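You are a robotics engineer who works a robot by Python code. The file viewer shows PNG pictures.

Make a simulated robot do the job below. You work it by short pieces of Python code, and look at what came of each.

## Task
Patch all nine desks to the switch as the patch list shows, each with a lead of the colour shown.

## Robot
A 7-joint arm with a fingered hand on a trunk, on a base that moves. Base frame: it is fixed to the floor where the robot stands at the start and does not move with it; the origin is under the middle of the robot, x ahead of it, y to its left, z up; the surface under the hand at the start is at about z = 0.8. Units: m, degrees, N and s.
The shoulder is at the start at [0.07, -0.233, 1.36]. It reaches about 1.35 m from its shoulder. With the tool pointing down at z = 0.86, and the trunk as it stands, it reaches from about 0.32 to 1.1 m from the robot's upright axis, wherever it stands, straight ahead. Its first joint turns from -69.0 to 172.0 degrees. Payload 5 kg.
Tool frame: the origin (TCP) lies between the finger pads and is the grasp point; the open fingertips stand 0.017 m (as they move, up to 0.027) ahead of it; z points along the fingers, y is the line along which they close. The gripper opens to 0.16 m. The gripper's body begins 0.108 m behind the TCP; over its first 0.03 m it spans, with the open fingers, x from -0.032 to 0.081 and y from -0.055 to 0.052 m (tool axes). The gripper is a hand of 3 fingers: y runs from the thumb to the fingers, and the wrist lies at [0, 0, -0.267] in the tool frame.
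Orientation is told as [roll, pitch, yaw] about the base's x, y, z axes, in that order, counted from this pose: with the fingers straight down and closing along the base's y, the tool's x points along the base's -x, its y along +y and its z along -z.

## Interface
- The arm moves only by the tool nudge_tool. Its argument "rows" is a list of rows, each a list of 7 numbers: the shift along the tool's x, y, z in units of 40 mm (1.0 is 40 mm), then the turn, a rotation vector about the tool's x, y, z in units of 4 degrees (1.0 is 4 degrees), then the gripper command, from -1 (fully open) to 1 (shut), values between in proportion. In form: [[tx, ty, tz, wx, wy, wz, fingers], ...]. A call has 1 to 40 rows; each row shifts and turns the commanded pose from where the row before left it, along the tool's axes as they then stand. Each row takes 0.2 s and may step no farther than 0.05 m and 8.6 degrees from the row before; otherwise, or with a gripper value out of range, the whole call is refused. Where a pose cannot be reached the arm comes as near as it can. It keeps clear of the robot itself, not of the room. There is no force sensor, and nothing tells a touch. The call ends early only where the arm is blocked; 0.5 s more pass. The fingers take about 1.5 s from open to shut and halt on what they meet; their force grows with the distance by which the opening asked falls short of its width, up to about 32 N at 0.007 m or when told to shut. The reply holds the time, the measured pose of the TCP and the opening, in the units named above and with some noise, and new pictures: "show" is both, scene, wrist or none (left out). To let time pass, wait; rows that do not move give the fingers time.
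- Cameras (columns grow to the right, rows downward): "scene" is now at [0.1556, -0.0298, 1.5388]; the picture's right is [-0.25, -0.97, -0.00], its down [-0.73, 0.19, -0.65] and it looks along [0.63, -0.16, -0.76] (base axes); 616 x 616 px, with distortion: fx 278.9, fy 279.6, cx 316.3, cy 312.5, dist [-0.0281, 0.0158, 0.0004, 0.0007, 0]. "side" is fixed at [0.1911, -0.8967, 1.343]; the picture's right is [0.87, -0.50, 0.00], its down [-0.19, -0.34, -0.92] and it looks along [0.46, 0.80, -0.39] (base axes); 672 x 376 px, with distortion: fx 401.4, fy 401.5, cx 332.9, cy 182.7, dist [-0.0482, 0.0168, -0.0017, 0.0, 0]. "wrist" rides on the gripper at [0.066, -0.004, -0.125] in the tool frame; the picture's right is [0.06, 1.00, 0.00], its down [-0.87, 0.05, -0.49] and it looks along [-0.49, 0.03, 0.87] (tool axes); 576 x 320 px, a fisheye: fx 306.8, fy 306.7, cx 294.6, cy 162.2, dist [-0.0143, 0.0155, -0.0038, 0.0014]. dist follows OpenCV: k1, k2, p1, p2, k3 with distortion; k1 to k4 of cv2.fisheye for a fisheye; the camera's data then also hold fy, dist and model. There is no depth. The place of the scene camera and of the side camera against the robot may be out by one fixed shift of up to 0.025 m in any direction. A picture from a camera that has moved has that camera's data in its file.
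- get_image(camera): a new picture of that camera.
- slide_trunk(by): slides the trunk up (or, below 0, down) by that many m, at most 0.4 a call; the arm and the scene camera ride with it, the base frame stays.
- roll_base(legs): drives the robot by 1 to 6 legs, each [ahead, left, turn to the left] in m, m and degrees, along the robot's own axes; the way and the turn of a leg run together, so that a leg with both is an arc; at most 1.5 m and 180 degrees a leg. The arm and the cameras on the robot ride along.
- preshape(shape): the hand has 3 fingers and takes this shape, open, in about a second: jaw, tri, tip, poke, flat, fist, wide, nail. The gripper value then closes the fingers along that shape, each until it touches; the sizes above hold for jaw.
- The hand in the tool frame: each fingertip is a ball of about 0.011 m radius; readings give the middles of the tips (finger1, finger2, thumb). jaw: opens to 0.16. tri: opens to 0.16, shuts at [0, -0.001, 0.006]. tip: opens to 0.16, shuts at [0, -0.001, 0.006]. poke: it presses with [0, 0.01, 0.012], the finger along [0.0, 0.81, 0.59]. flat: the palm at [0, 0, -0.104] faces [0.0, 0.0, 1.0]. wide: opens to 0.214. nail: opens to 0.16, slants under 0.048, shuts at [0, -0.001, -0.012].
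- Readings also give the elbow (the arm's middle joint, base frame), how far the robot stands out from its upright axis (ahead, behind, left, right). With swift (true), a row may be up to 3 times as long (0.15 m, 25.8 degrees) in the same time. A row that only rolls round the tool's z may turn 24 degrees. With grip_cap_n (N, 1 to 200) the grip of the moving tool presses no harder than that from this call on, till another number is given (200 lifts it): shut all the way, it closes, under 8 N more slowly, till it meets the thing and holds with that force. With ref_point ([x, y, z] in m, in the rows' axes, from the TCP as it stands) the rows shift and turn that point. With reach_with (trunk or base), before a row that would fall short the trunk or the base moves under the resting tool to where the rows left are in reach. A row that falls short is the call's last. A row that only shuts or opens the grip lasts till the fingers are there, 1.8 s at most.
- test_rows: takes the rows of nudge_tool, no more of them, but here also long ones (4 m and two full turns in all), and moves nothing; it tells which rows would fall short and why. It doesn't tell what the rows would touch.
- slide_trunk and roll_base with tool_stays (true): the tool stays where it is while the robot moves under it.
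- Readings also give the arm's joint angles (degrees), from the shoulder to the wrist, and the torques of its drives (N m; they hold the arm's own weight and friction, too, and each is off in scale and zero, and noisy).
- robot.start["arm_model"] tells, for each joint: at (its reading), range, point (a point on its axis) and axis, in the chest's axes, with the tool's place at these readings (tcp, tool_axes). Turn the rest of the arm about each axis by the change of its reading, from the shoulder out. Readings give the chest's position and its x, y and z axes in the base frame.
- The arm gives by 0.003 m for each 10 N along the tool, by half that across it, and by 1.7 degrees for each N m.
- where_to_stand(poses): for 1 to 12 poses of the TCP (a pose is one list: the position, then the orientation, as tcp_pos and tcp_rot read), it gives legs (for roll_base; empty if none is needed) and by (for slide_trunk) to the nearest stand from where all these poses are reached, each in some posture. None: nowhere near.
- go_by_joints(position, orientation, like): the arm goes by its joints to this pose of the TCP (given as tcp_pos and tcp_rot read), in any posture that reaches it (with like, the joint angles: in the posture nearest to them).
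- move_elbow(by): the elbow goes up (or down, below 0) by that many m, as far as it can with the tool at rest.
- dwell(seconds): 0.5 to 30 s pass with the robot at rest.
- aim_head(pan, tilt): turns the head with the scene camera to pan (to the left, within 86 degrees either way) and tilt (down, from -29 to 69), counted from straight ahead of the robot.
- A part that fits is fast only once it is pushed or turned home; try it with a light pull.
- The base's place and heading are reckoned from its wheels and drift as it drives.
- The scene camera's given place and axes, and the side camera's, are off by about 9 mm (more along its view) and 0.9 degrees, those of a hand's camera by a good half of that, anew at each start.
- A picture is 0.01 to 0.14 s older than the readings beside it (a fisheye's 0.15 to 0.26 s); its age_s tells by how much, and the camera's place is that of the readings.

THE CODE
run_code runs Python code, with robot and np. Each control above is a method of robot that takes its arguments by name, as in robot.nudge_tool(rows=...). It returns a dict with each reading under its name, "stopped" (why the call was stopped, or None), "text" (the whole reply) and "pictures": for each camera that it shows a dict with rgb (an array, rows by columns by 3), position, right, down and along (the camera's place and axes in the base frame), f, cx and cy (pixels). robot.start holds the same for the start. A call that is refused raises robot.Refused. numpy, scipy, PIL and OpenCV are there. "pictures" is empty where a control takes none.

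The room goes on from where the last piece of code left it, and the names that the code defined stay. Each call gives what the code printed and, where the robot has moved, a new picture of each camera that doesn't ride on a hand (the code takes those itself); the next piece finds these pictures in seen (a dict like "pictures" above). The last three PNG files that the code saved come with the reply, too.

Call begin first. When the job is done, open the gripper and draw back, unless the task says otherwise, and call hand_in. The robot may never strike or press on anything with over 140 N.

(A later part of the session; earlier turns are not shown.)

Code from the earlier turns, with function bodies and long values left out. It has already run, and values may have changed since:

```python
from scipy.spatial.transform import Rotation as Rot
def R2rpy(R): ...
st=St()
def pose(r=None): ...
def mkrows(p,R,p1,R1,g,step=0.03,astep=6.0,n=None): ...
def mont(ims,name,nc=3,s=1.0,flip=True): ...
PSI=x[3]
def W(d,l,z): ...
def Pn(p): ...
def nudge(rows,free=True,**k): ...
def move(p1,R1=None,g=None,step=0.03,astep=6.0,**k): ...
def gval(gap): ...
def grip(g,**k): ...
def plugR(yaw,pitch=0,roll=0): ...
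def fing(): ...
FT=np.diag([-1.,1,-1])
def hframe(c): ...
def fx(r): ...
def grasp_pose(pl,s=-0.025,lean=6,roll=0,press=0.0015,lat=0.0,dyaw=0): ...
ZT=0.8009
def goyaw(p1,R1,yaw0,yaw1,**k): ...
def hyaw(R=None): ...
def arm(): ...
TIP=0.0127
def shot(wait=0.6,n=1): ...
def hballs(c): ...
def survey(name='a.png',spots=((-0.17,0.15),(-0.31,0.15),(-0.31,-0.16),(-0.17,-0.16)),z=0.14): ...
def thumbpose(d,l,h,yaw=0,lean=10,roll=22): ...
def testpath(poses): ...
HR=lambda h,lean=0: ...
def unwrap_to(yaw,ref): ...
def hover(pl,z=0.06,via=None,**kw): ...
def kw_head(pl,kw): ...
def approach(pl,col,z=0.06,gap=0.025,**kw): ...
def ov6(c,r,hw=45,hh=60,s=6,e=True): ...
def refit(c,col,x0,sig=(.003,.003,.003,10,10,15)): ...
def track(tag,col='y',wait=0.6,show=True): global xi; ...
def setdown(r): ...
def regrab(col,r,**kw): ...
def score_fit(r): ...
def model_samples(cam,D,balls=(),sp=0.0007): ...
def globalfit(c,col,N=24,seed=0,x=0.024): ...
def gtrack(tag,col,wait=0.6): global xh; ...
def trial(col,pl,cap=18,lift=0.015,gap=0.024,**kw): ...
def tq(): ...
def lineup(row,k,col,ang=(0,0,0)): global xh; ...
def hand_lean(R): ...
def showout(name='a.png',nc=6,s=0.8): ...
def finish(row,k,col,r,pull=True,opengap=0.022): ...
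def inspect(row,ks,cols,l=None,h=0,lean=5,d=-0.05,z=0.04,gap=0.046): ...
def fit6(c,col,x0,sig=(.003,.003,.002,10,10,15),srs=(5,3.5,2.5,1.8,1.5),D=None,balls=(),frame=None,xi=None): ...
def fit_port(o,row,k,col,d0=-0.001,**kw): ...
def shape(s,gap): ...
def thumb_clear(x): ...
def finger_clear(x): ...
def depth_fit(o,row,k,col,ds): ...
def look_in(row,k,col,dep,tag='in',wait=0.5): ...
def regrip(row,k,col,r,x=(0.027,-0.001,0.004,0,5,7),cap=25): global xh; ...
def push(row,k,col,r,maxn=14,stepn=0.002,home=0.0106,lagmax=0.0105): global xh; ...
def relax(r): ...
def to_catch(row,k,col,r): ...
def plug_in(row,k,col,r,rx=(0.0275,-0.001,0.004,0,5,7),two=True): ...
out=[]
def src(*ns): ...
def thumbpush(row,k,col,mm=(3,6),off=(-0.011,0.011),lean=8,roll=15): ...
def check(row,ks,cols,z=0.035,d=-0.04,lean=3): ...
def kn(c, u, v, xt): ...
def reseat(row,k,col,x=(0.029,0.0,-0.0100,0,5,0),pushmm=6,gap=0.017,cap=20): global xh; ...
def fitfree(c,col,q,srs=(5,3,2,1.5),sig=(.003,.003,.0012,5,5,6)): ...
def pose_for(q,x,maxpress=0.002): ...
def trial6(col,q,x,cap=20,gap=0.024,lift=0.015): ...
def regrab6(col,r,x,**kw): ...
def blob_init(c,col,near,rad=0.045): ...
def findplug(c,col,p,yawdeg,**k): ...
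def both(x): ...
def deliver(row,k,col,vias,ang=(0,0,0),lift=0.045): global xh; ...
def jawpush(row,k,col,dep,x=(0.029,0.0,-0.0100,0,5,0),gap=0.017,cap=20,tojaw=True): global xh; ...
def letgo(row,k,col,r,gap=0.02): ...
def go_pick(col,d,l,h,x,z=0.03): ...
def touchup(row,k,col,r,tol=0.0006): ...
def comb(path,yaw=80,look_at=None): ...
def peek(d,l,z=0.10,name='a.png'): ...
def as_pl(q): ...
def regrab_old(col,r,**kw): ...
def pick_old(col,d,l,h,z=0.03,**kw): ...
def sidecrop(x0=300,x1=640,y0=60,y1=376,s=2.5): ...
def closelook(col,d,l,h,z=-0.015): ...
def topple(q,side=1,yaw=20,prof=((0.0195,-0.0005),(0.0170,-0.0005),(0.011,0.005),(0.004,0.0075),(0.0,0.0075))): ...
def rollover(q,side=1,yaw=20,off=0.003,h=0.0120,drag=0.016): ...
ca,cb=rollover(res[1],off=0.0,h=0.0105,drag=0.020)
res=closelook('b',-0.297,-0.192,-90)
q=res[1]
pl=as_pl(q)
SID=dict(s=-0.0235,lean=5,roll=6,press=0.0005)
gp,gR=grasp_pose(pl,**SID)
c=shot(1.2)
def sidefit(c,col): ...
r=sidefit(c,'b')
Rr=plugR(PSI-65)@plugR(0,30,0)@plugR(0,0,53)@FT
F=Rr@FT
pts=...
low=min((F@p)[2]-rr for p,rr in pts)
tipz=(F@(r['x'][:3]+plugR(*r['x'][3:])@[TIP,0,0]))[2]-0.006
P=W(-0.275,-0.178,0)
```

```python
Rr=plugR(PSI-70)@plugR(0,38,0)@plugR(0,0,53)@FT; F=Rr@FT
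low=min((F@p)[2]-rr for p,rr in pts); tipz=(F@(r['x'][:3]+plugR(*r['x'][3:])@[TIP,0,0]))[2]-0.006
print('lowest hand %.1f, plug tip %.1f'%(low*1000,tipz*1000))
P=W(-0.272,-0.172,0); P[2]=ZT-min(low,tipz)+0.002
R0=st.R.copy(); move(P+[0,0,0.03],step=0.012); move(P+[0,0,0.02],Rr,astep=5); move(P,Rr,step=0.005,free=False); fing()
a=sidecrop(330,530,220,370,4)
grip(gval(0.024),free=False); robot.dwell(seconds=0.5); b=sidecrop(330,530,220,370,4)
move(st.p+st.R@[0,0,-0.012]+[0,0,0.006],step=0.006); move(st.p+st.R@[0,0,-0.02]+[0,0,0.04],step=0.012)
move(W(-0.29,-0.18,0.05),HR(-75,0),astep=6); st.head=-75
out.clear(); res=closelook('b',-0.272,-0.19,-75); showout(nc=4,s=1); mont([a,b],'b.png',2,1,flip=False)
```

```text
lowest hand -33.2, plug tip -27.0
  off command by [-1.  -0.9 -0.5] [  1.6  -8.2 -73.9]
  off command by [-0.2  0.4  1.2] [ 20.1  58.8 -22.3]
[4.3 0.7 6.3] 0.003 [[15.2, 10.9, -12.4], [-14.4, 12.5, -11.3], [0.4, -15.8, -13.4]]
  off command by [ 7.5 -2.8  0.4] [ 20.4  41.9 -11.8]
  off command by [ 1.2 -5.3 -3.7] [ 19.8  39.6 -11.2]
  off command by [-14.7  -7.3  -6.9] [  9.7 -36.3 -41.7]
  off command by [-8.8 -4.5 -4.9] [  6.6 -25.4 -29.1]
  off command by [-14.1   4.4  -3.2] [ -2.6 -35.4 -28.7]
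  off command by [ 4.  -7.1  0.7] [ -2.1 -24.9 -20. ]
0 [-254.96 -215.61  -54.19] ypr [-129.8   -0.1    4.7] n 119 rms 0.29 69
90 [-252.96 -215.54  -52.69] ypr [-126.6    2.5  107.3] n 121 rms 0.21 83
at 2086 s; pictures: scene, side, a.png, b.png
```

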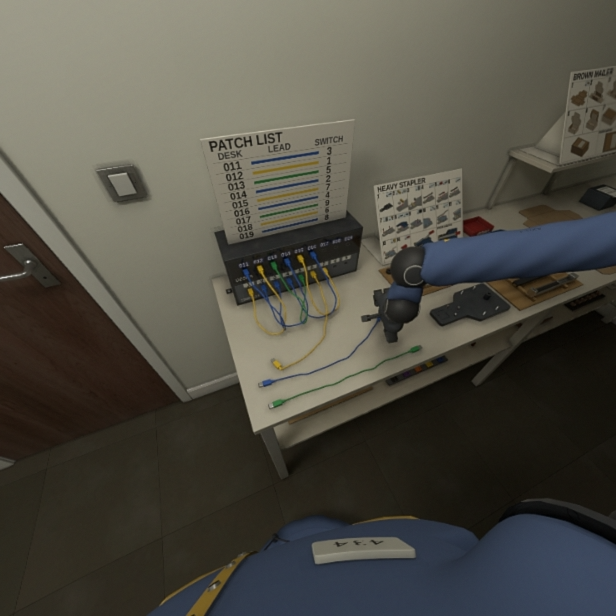

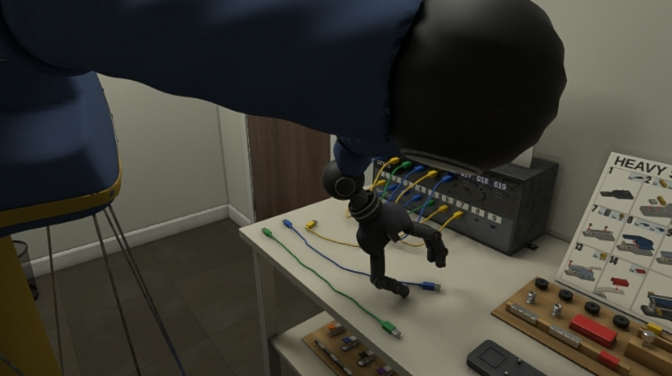

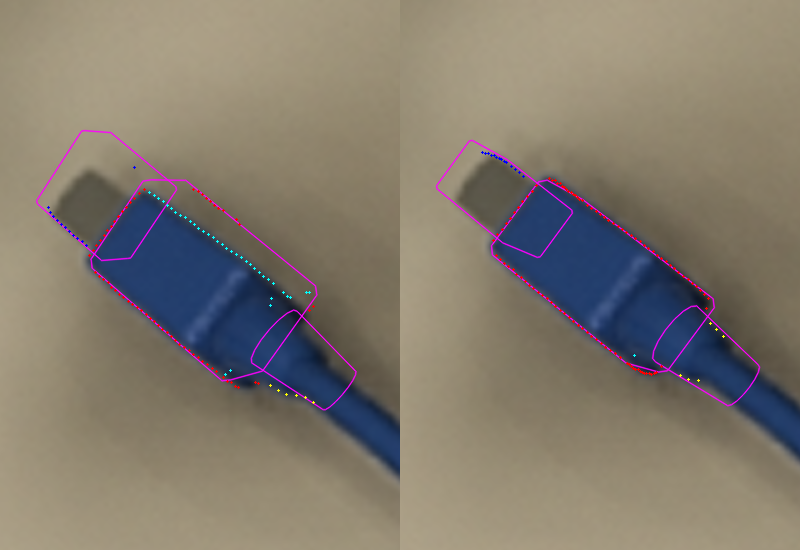

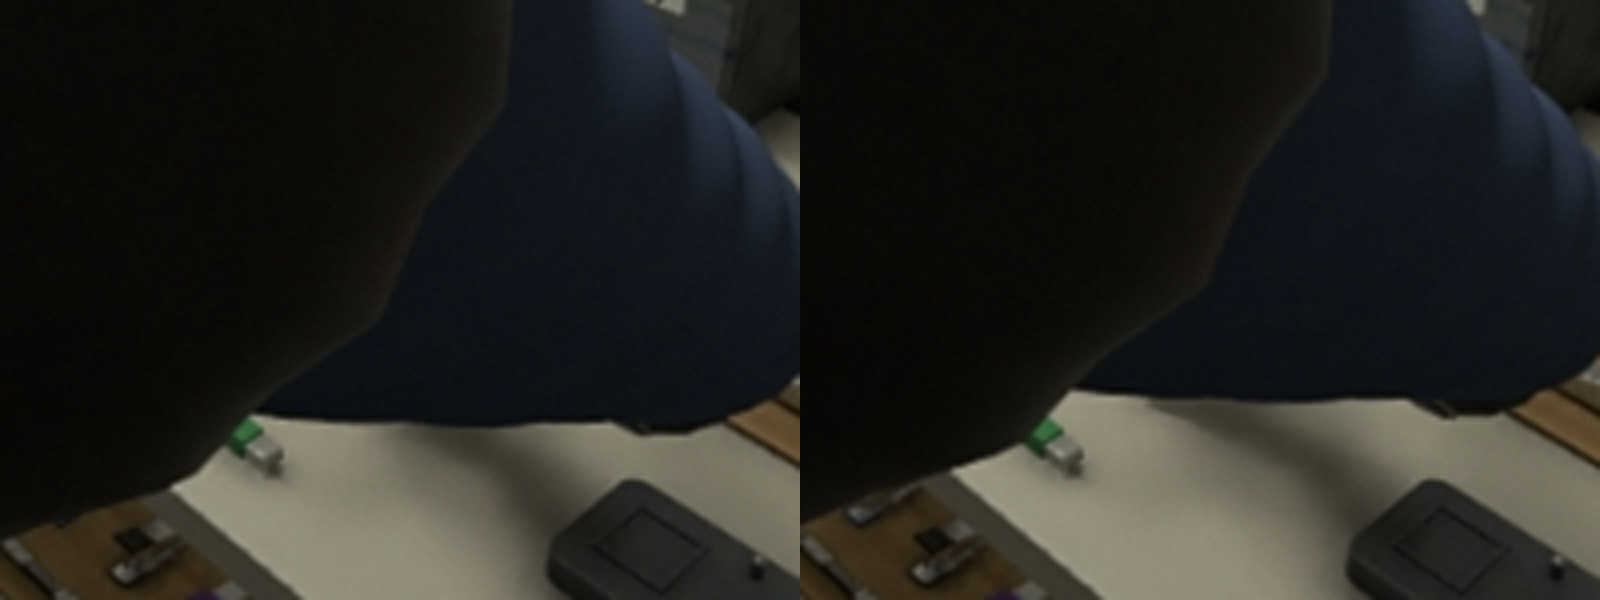

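```python
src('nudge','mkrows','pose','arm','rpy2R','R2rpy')
r_=robot.dwell(seconds=0.5); print(r_['text']); print(Pn(st.p),R2rpy(st.R))
print([j['range'] for j in robot.start['arm_model']['joints']] if 'joints' in robot.start['arm_model'] else robot.start['arm_model'])
```

```text
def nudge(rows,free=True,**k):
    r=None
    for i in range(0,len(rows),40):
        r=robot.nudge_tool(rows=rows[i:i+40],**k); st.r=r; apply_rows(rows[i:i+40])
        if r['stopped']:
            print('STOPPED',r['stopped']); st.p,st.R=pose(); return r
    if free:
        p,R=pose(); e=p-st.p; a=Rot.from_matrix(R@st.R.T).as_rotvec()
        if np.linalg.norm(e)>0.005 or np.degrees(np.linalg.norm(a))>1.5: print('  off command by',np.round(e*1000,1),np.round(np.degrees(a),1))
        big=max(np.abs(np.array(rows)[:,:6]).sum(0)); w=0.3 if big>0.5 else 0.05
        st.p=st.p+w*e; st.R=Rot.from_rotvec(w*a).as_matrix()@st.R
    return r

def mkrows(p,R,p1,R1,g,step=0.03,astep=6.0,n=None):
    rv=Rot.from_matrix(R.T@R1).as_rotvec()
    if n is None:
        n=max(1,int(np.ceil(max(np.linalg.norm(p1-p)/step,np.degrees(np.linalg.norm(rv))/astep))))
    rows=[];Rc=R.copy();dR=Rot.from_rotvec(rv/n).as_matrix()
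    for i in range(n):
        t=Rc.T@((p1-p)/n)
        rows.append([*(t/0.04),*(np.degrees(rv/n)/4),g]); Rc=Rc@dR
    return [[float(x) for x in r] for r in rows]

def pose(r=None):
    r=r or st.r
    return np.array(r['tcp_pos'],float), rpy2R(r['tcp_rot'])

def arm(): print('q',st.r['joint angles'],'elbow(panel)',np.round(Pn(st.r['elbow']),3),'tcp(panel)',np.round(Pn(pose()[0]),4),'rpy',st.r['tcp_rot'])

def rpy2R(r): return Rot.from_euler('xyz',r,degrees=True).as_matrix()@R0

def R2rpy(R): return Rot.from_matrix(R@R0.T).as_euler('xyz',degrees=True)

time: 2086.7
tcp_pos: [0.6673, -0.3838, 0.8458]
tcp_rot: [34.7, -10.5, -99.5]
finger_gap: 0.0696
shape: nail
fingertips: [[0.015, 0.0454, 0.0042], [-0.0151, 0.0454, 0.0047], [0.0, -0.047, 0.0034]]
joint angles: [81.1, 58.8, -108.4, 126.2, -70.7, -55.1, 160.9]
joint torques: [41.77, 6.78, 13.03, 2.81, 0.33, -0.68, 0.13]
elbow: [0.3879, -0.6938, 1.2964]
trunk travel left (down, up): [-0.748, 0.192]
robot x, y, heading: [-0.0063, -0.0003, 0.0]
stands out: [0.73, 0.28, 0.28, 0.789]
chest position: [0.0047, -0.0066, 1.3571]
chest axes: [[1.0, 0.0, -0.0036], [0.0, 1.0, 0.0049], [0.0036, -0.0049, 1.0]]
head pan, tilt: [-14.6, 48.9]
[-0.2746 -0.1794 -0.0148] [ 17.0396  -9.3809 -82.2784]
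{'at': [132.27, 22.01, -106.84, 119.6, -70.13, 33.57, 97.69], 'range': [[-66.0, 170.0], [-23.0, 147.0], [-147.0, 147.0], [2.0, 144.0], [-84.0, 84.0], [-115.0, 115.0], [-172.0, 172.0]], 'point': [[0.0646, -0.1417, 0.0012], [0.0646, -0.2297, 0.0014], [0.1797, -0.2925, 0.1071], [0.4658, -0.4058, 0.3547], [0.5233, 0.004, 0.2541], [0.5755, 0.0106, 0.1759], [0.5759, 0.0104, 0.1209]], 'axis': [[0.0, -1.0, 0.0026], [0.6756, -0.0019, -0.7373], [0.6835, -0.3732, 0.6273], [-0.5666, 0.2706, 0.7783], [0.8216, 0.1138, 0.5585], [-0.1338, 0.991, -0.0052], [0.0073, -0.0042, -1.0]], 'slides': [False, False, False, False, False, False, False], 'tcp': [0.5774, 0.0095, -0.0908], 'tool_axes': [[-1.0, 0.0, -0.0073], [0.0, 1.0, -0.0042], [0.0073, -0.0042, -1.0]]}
at 2087 s; pictures: scene, side
```

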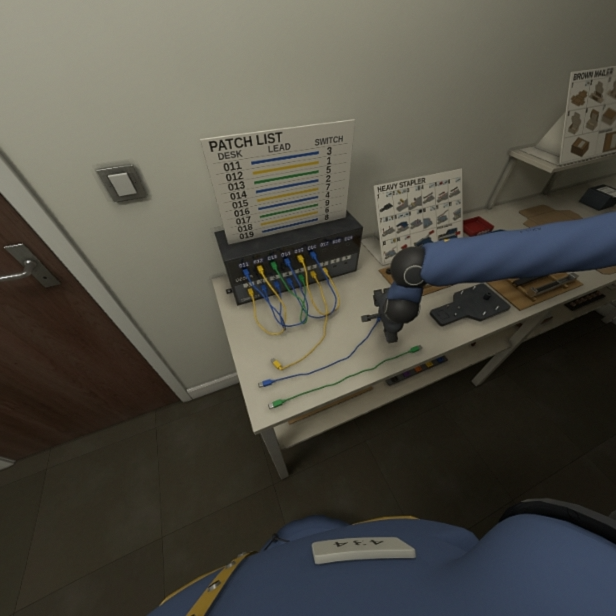

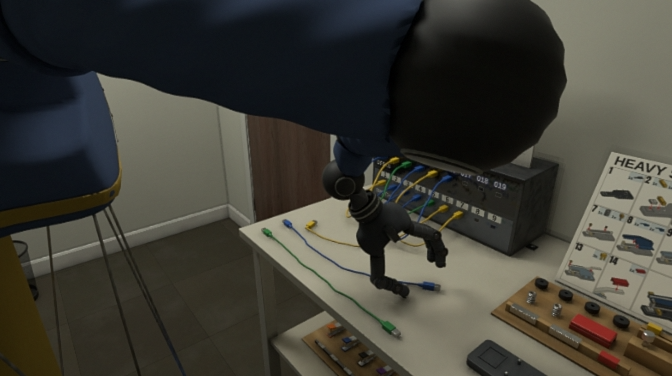

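```python
R0=np.diag([-1.,1.,-1.])
import types,dis
used=set()
for k,v in list(globals().items()):
    if isinstance(v,types.FunctionType) and v.__globals__ is globals():
        def walk(co):
            for ins in dis.get_instructions(co):
                if ins.opname=='LOAD_GLOBAL': used.add(ins.argval)
            for cc in co.co_consts:
                if isinstance(cc,types.CodeType): walk(cc)
        walk(v.__code__)
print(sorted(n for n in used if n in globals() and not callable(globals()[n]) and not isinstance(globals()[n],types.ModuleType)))
def resync(n=5):
    ps=[];Rs=[]
    for i in range(n):
        st.r=robot.dwell(seconds=0.5); p_,R_=pose(); ps.append(p_); Rs.append(R_)
    st.p=np.mean(ps,0); st.R=Rot.from_matrix(np.array(Rs)).mean().as_matrix()
resync(); print(Pn(st.p),R2rpy(st.R),hyaw()-PSI)
move(st.p+[0,0,0.07],step=0.015); move(W(-0.27,-0.17,0.10),HR(-80,0),astep=6); st.head=-80; arm()
goyaw(W(-0.27,-0.15,0.13),HR(0,0),PSI-80,PSI); st.head=0; resync(3); arm()
```

```text
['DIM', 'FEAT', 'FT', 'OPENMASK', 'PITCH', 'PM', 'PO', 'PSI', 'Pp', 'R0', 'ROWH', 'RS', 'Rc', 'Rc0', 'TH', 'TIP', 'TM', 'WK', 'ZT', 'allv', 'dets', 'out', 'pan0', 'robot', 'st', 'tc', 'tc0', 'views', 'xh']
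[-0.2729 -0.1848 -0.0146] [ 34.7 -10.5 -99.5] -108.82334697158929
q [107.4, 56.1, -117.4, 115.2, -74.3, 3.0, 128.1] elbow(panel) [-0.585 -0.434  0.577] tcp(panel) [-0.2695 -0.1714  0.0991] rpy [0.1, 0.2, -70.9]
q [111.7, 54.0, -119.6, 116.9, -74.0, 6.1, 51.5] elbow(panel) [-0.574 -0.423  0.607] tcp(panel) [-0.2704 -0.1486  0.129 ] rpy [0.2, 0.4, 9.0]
at 2098 s; pictures: scene, side
```

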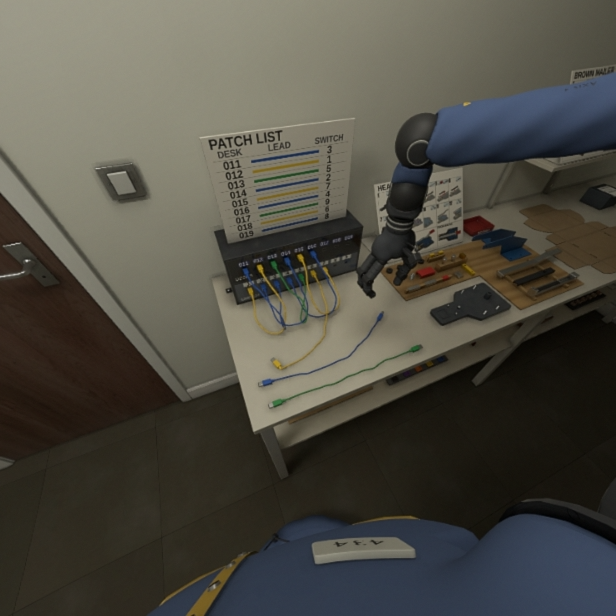

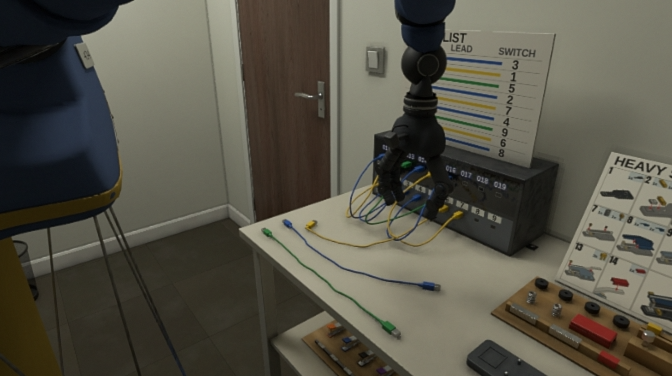

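```python
survey(spots=((-0.33,0.12),(-0.33,-0.15),(-0.19,-0.20)),z=0.15,name='b.png'); st.head=0
sv=st.sv
mu,ax=blob_init(sv[1],'b',(-0.25,-0.19),rad=0.06); print(mu,ax)
hh=-55+((ax+55+90)%180-90)
out.clear(); res=closelook('b',mu[0],mu[1],hh); showout(nc=4,s=1)
```

```text
[-0.2452 -0.1909] 126.56911411140483
0 [-240.04 -202.98  -54.02] ypr [-55.7  -2.9   9.8] n 96 rms 0.21 69
90 [-240.73 -201.54  -52.81] ypr [-54.9  -1.4  90.6] n 142 rms 0.17 118
at 2112 s; pictures: scene, side, b.png, a.png
```

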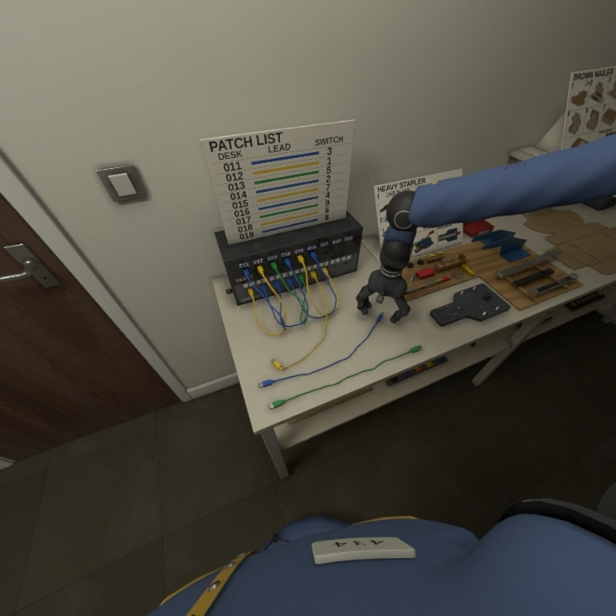

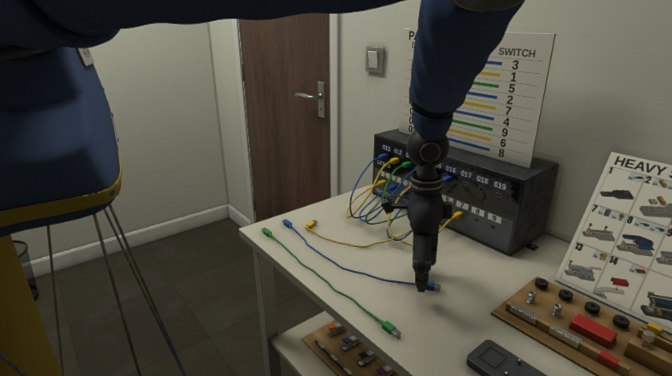

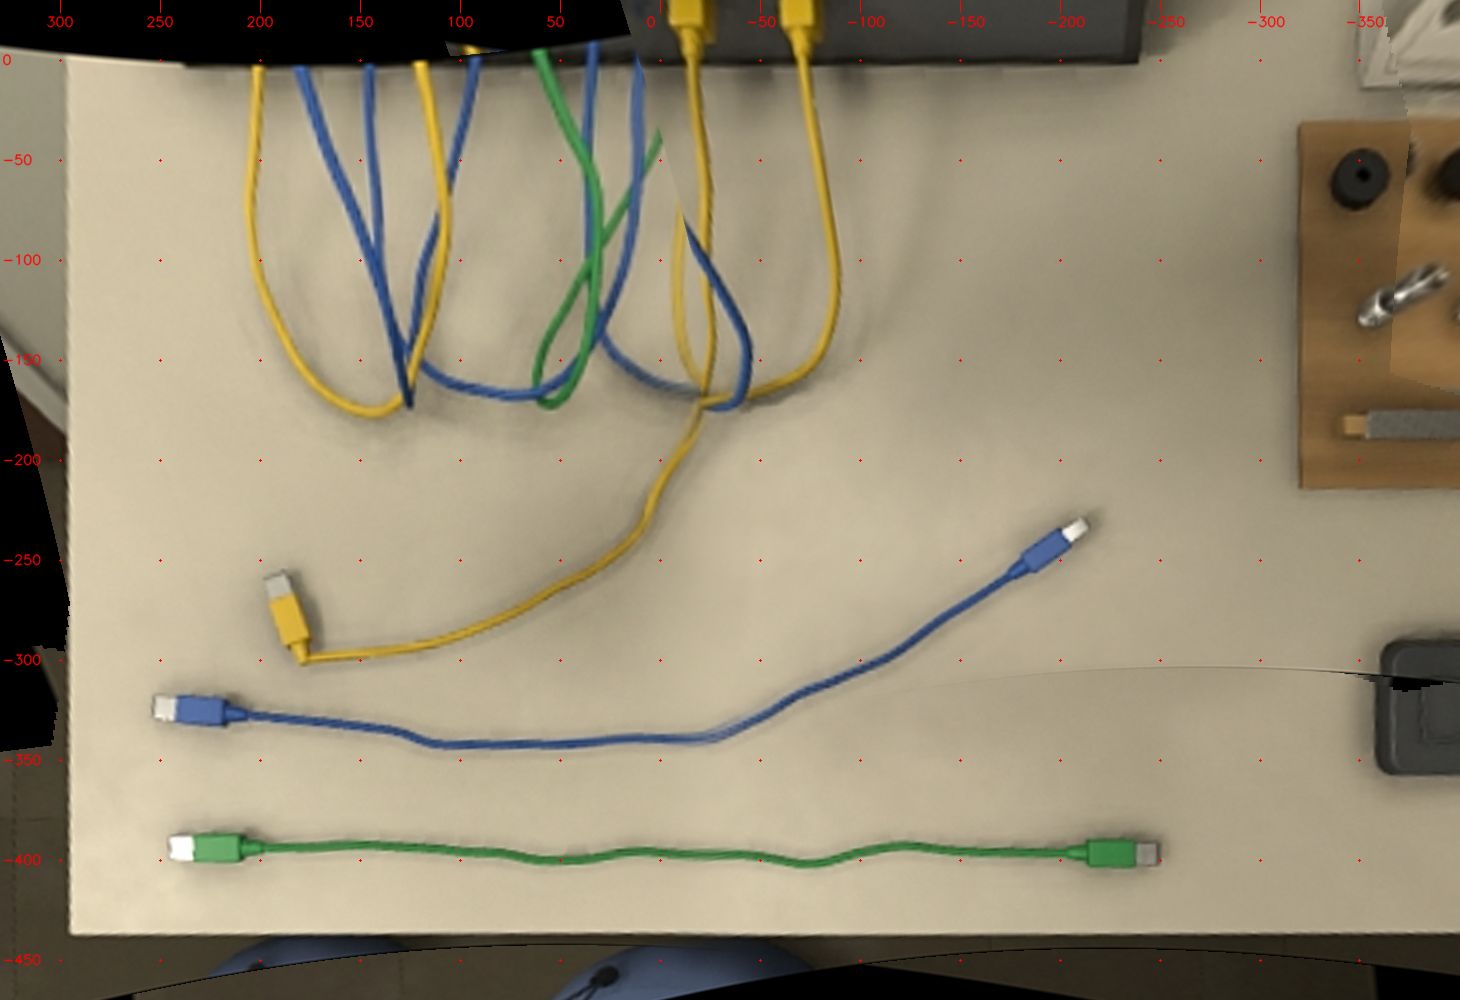

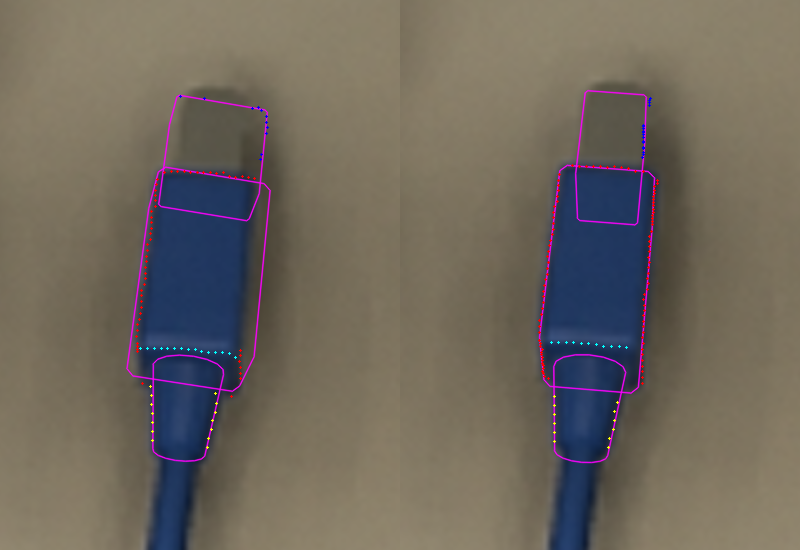

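```python
def flatten(q,col,rho=55,phi=36):
    pl=as_pl(q); hd=q['x'][3]; SID=dict(s=-0.0235,lean=5,roll=6,press=0.0005)
    gp,gR=grasp_pose(pl,**SID); move(gp+[0,0,0.03],gR); st.head=hd; grip(gval(0.023)); move(gp+[0,0,0.012],gR); move(gp,gR,step=0.004,free=False); fing()
    grip(1.0,grip_cap_n=5,free=False); robot.dwell(seconds=0.8); move(gp+[0,0,0.02],gR,step=0.004); grip(1.0,grip_cap_n=15); c=shot(1.2); fing()
    r=sidefit(c,col); out.append(ov6(c,r,40,55,5))
    Rr=plugR(PSI+hd)@plugR(0,phi,0)@plugR(0,0,rho)@FT; Fh=Rr@FT
    kp=[(np.array([0,-0.022,0.0133]),0.0147),(np.array([0,-0.047,0.021]),0.0125),(np.array([0,-0.069,0.05]),0.0135),(np.array([0,-0.045,0.11]),0.025)]
    low=min((Fh@p)[2]-rr for p,rr in kp); tipz=(Fh@(r['x'][:3]+plugR(*r['x'][3:])@[TIP,0,0]))[2]-0.006
    print('lowest hand %.1f, plug tip %.1f'%(low*1000,tipz*1000))
    Pt=gp.copy(); Pt[2]=ZT-min(low,tipz)+0.002
    move(Pt+[0,0,0.03],step=0.012); move(Pt+[0,0,0.02],Rr,astep=5); arm(); move(Pt,Rr,step=0.005,free=False); fing(); c1=shot()
    grip(gval(0.024),free=False); c2=shot()
    move(st.p+st.R@[0,0,-0.012]+[0,0,0.006],step=0.006); move(st.p+st.R@[0,0,-0.02]+[0,0,0.04],step=0.012)
    move(gp+[0,0,0.10],HR(hd,0),astep=6)
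    mont([np.ascontiguousarray(x['rgb'][::-1,::-1]) for x in (c1,c2)],'b.png',2,1.5,flip=False)
out.clear()
flatten(res[1],'b')
res=closelook('b',-0.25,-0.193,-55); showout(nc=4,s=1)
```

```text
[0.8 0.4 1. ] 0.022 [[15.2, 21.8, -11.2], [-15.2, 22.0, -11.0], [0.4, -22.2, -13.3]]
[1.1 1.5 0.2] 0.0019 [[15.3, 6.0, -11.7], [-14.9, 12.7, -11.1], [-0.1, -15.0, -13.1]]
67 [25.95 -1.57  5.5 ] ypr [ 1.4  2.7 87.2] n 86 rms 0.18
67 [25.87 -1.57  5.56] ypr [ 1.4  3.  87.2] n 84 rms 0.15
65 [25.63 -1.62  5.14] ypr [ 1.4  8.3 87.4] n 82 rms 0.13
64 [25.93 -1.55  5.51] ypr [ 1.5  2.9 87. ] n 76 rms 0.10
lowest hand -36.0, plug tip -27.3
q [77.6, 76.5, -116.5, 102.7, -4.3, 30.8, 97.3] elbow(panel) [-0.769 -0.497  0.451] tcp(panel) [-0.251  -0.1824 -0.0006] rpy [55.1, 36.0, -45.3]
[1.1 0.5 1.3] 0.0002 [[14.5, 4.6, -11.1], [-14.9, 12.7, -11.1], [-0.1, -15.0, -13.1]]
0 [-233.27 -223.93  -53.99] ypr [-60.   -5.4   3.3] n 81 rms 0.29 51
90 [-235.54 -222.52  -52.73] ypr [-61.4  -1.8  92.8] n 140 rms 0.19 108
at 2140 s; pictures: scene, side, b.png, a.png
```

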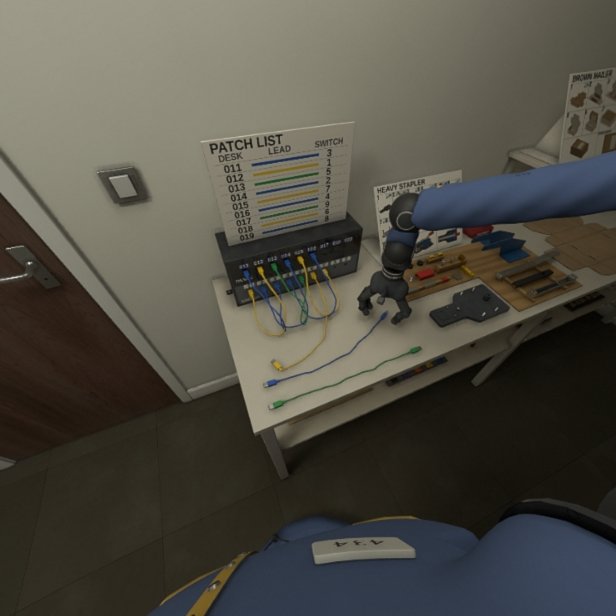

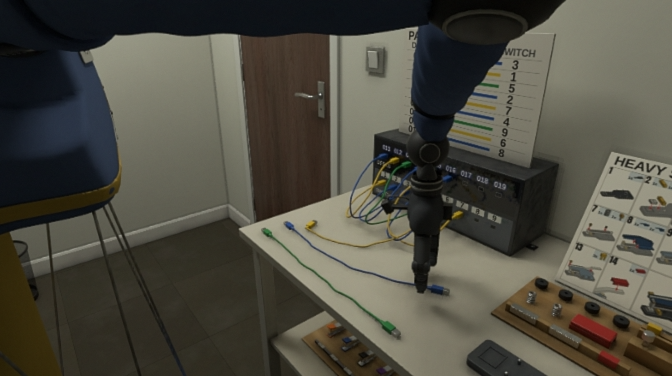

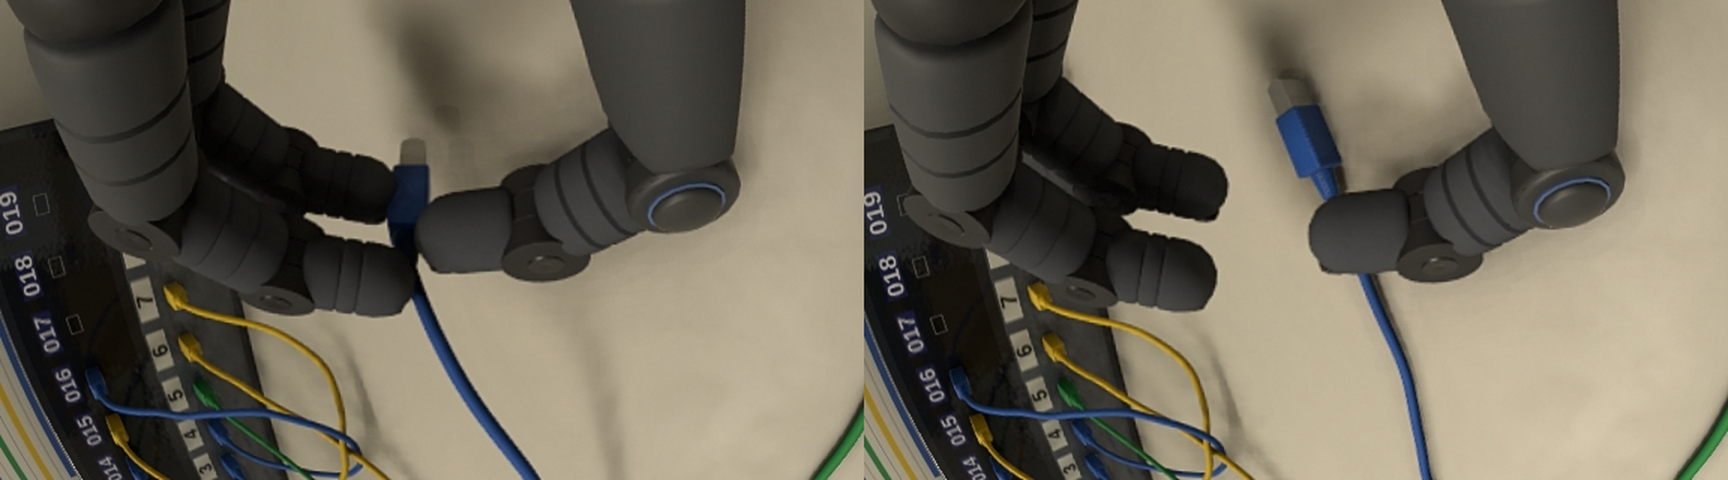

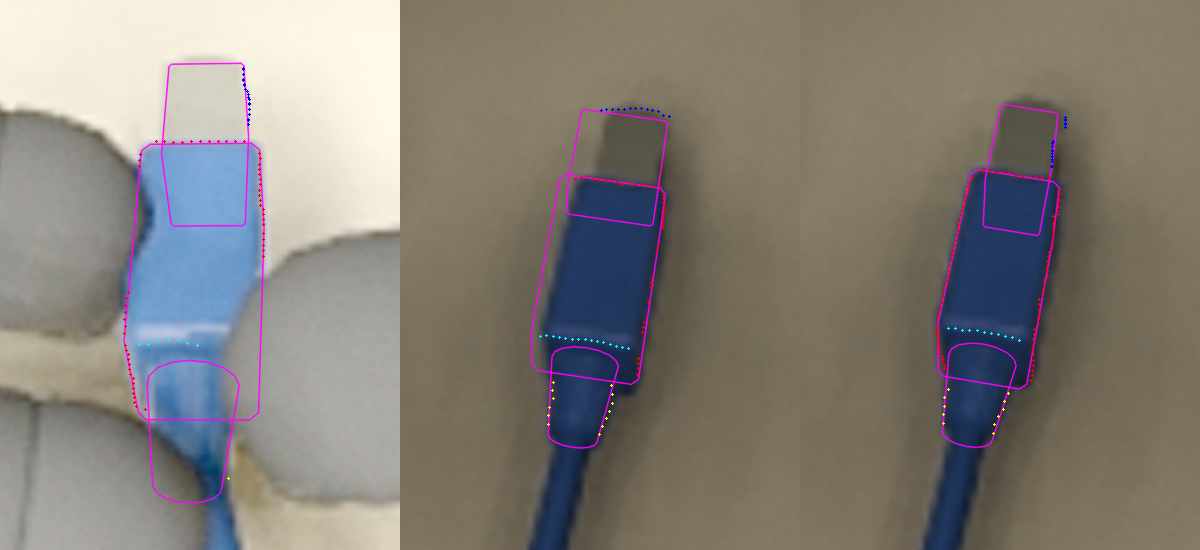

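```python
def sidefit(c,col):
    R_=[]
    for ro in (45,60,75,90):
      for pi in (0,10):
        for z in (0.002,0.006):
            r=fit6(c,col,[0.0245,-0.001,z,0,pi,ro],balls=hballs(c),frame=hframe(c),srs=(6,4,2.5,1.5),sig=(.004,.004,.003,10,10,15))
            if r is not None: r['score']=score_fit(r); R_.append(r)
    R_.sort(key=lambda r:-r['score'])
    for r in R_[:3]: print(round(r['score']),fx(r))
    return R_[0]
def grab_side(q,col):
    pl=as_pl(q); hd=q['x'][3]; SID=dict(s=-0.0235,lean=5,roll=8,press=0.0)
    gp,gR=grasp_pose(pl,**SID); move(gp+[0,0,0.03],gR); st.head=hd; grip(gval(0.023)); move(gp+[0,0,0.012],gR); move(gp,gR,step=0.004,free=False); fing()
    grip(1.0,grip_cap_n=5,free=False); robot.dwell(seconds=0.8); move(gp+[0,0,0.02],gR,step=0.004); grip(1.0,grip_cap_n=20); c=shot(3); fing()
    r=sidefit(c,col); out.append(ov6(c,r,40,55,5)); return r
out.clear()
r=grab_side(res[1],'b')
move(W(-0.285,-0.205,-0.015),plugR(PSI-80)@plugR(0,22,0)@plugR(0,0,-32)@FT,astep=5,step=0.012); st.head=-80; arm()
c=shot(1.5); r=sidefit(c,'b'); out.append(ov6(c,r,40,55,5)); showout(nc=3,s=1)
```

```text
[-0.3 -1.4  1.6] 0.0238 [[16.0, 21.5, -12.0], [-15.4, 21.5, -12.2], [0.5, -23.7, -13.4]]
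[ 1.  -0.6 -0.1] 0.0034 [[15.0, 8.8, -11.9], [-14.8, 12.1, -12.2], [-0.1, -14.9, -13.6]]
56 [22.29 -1.89  7.37] ypr [-1.9  0.4 84.9] n 73 rms 0.14
56 [22.27 -1.89  7.37] ypr [-2.   0.4 85.3] n 74 rms 0.15
54 [22.2  -1.92  7.43] ypr [-1.9  0.7 84.8] n 71 rms 0.17
q [95.4, 37.7, -132.7, 78.4, -79.7, 40.5, 94.7] elbow(panel) [-0.433 -0.332  0.532] tcp(panel) [-0.2841 -0.2046 -0.015 ] rpy [-32.1, 22.2, -70.8]
61 [24.65 -1.63  4.91] ypr [-2.3 -6.5 92. ] n 94 rms 0.30
60 [23.75 -1.68  5.98] ypr [-2.  -5.4 92. ] n 91 rms 0.30
57 [22.83 -2.11  6.33] ypr [-2.  -0.4 85.5] n 74 rms 0.18
at 2156 s; pictures: scene, side, a.png
```

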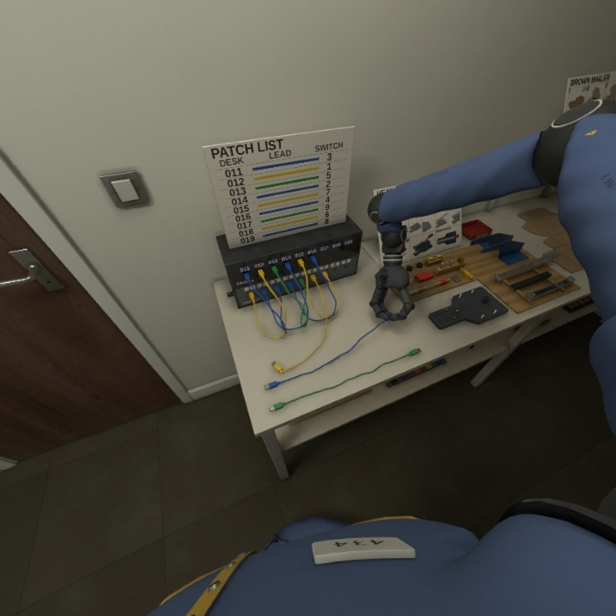

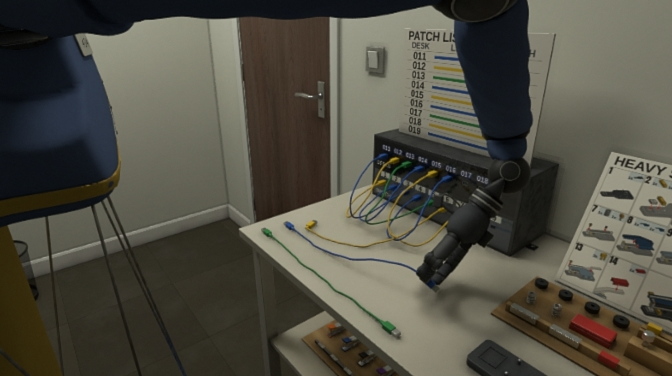

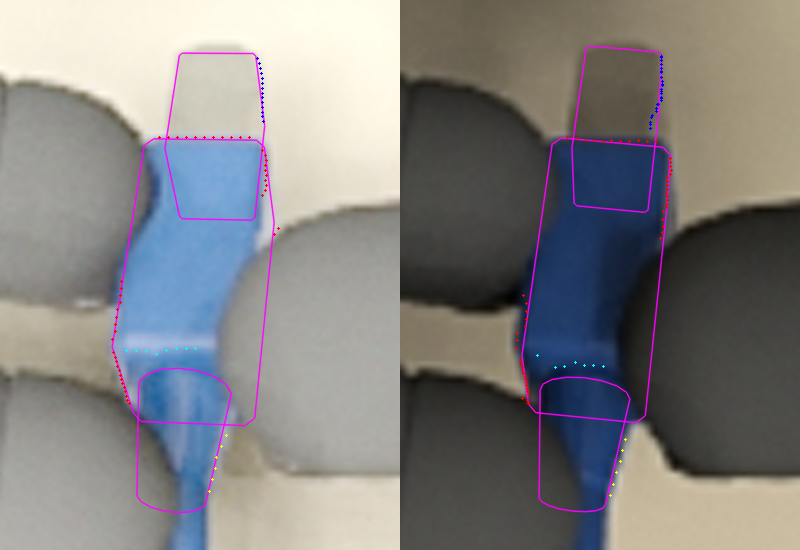

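```python
def lay_rolled(x,hd=-88,rho=60,phi=48,at=(-0.27,-0.20)):
    Rr=plugR(PSI+hd)@plugR(0,phi,0)@plugR(0,0,rho)@FT; Fh=Rr@FT
    kp=[(np.array([0,-0.020,0.0133]),0.0147),(np.array([0,-0.045,0.021]),0.0125),(np.array([0,-0.066,0.05]),0.0135),(np.array([0,-0.040,0.11]),0.022),(np.array([0.015,0.02,0.012]),0.014)]
    low=min((Fh@p)[2]-rr for p,rr in kp)
    tipz=min((Fh@(x[:3]+plugR(*x[3:])@[0.012,a*0.0057,b*0.0037]))[2] for a in(-1,1) for b in(-1,1))
    print('lowest hand %.1f, plug tip %.1f'%(low*1000,tipz*1000))
    Pt=W(at[0],at[1],0); Pt[2]=ZT-min(low,tipz)-0.0005
    testpath([(Pt+[0,0,0.04],HR(hd,0)),(Pt+[0,0,0.03],Rr),(Pt,Rr)])
    move(Pt+[0,0,0.04],HR(hd,0),step=0.012,astep=5); st.head=hd; move(Pt+[0,0,0.03],Rr,astep=5); arm()
    move(Pt+[0,0,0.006],Rr,step=0.005); t0=tq(); move(Pt,Rr,step=0.003,free=False); fing(); print(np.round(tq()-t0,2)); c1=shot()
    grip(gval(0.020),free=False); c2=shot()
    move(st.p+st.R@[0,0,-0.015]+[0,0,0.005],step=0.005); c3=shot(); move(st.p+st.R@[0,0,-0.02]+[0,0,0.04],step=0.012)
    move(Pt+[0,0,0.08],HR(hd,0),astep=6)
    mont([np.ascontiguousarray(x['rgb'][::-1,::-1]) for x in (c1,c2,c3)],'b.png',3,1.1,flip=False)
    return Pn(Pt+Fh@x[:3])
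out.clear()
pp=lay_rolled(np.array([0.0225,-0.002,0.007,-2,0,85]))
res=closelook('b',pp[0],pp[1]+0.008,-85); showout(nc=4,s=1)
```

```text
lowest hand -35.0, plug tip -28.8
6 every row is in reach
fingertips at the last pose, as now bent (base frame): [[0.667, -0.4, 0.856], [0.673, -0.422, 0.836], [0.653, -0.397, 0.831]]
q [70.0, 79.8, -124.8, 114.2, 29.1, 1.0, 116.7] elbow(panel) [-0.813 -0.497  0.451] tcp(panel) [-0.272  -0.2006  0.0052] rpy [60.1, 47.8, -78.6]
[0.5 0.4 0.2] 0.002 [[15.2, 8.0, -11.6], [-15.3, 13.0, -11.6], [-0.1, -14.9, -13.6]]
[-0.3  -0.11  0.17  0.43  0.01 -0.15  0.05]
0 [-267.18 -237.3   -54.04] ypr [-91.8  -5.7  10.9] n 118 rms 0.37 65
90 [-268.69 -235.2   -52.82] ypr [-95.1  -2.8  90.1] n 136 rms 0.18 101
at 2178 s; pictures: scene, side, b.png, a.png
```

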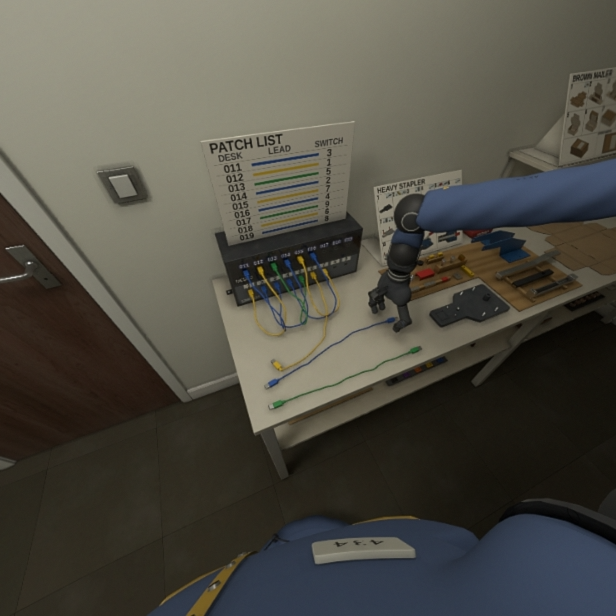

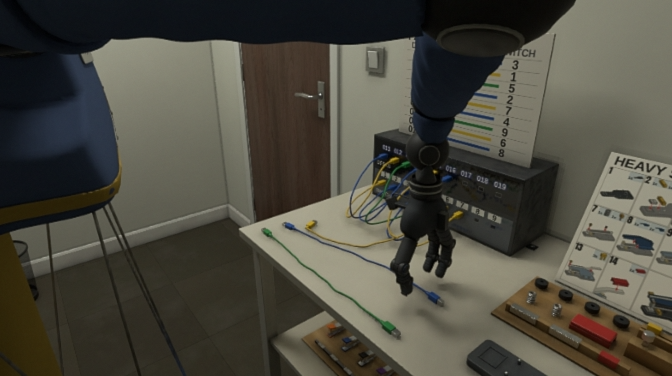

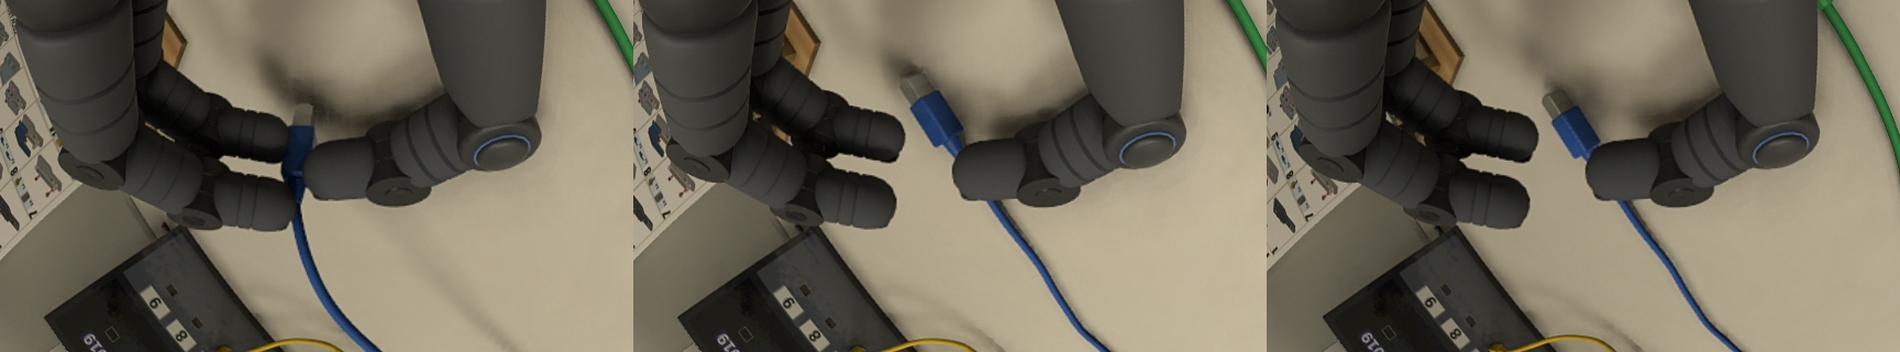

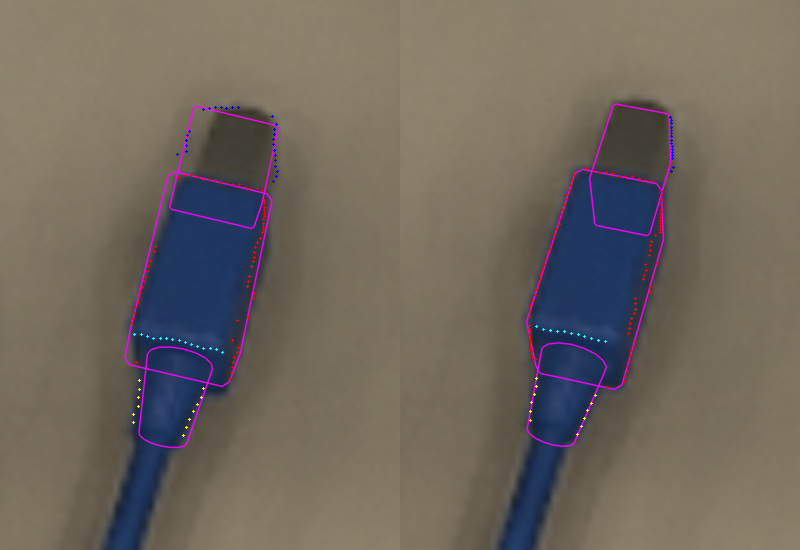

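```python
def topple2(q,prof=((0.0185,0.003),(0.0165,0.0035),(0.012,0.0072),(0.007,0.0092),(0.001,0.0095),(-0.004,0.0095)),step=0.003):
    hd=q['x'][3]; h=np.radians(hd); ax=np.array([np.cos(h),np.sin(h)]); rt=np.array([ax[1],-ax[0]])
    ctr=q['x'][:2]-0.012*ax; s0=ctr+rt*0.024
    if Pn(st.p)[2]<0.0: move(st.p+[0,0,0.04])
    grip(gval(0.10)); kw=dict(yaw=hd,lean=0,roll=18)
    move(*thumbpose(*s0,0.04,**kw)); st.head=hd; move(*thumbpose(*s0,0.003,**kw),step=0.006,free=False); c1=shot()
    print(np.round(Pn(c1['tcp']+c1['R']@c1['tips'][2])*1000,1),np.round(s0*1000,1))
    rows=[]; p,R=st.p,st.R
    for a,z in prof:
        p1,R1=thumbpose(*(ctr+rt*a),z,**kw); rows+=mkrows(p,R,p1,R1,st.g,step,5); p,R=p1,R1
    nudge(rows,free=False); c2=shot(); move(st.p+[0,0,0.05],step=0.015)
    mont([np.ascontiguousarray(x['rgb'][::-1,::-1]) for x in (c1,c2)],'b.png',2,1.5,flip=False)
    return ctr-rt*0.018
ctr=topple2(res[1])
out.clear(); res=closelook('b',ctr[0],ctr[1],-85); showout(nc=4,s=1)
```

```text
[-290.9 -221.3  -45.5] [-291.5 -221.1]
0 [-249.14 -236.15  -53.89] ypr [-84.   -4.1   2.4] n 91 rms 0.19 66
90 [-250.5  -234.74  -52.79] ypr [-86.1  -2.1  89.5] n 150 rms 0.19 124
at 2192 s; pictures: scene, side, b.png, a.png
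```

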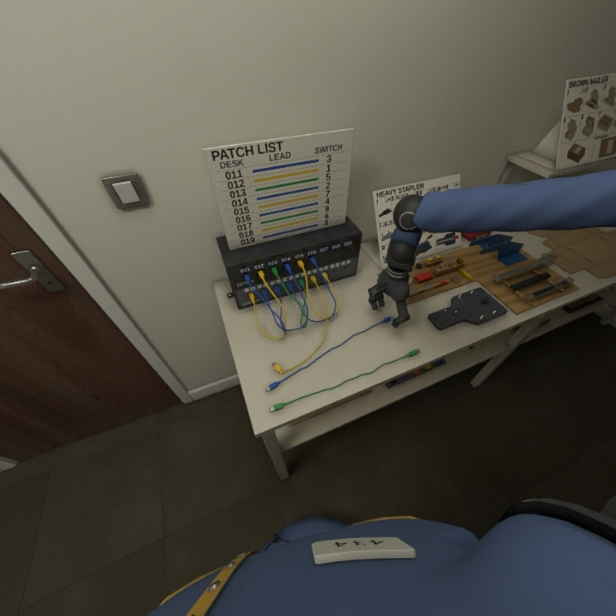

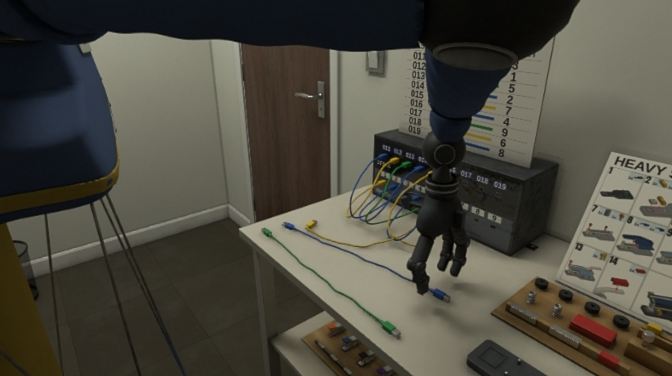

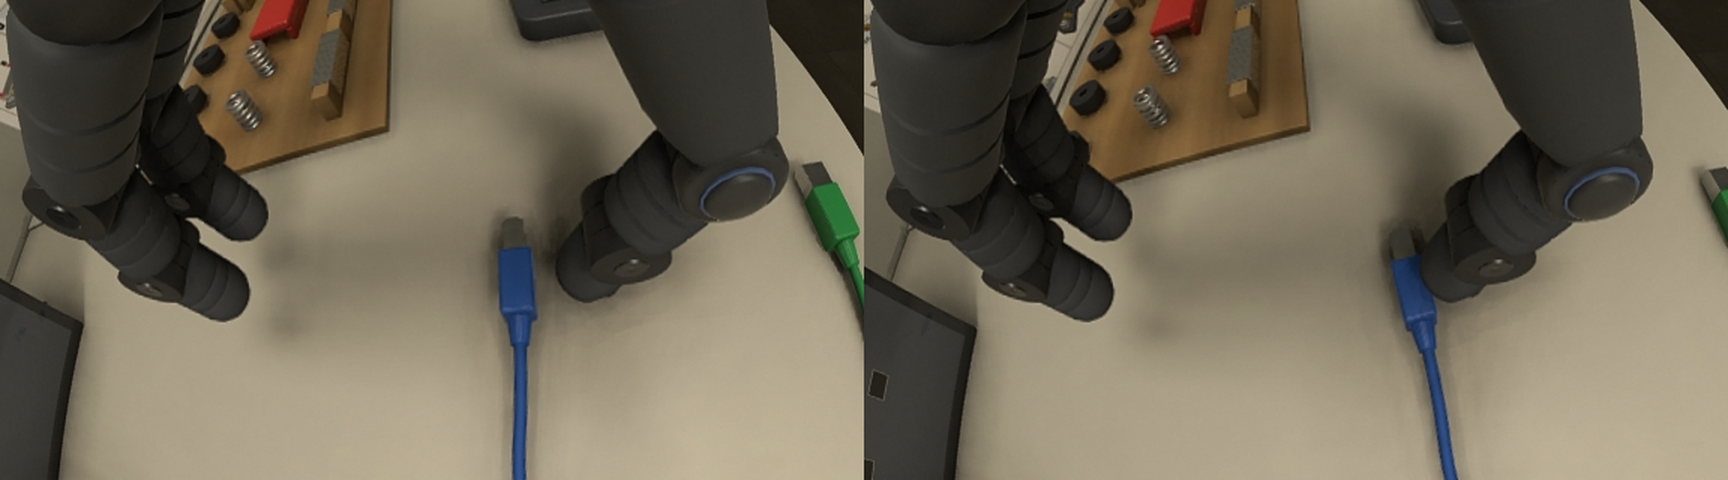

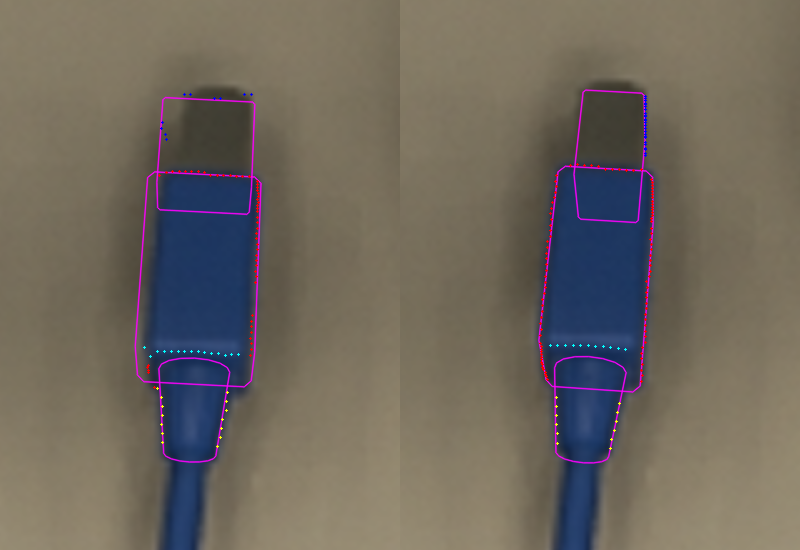

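```python
move(st.p+[0,0,0.08])
survey(spots=((-0.17,0.15),(-0.31,0.15),(-0.31,-0.16),(-0.17,-0.16)),z=0.15); st.head=0
```

```text
at 2207 s; pictures: scene, side, a.png
```

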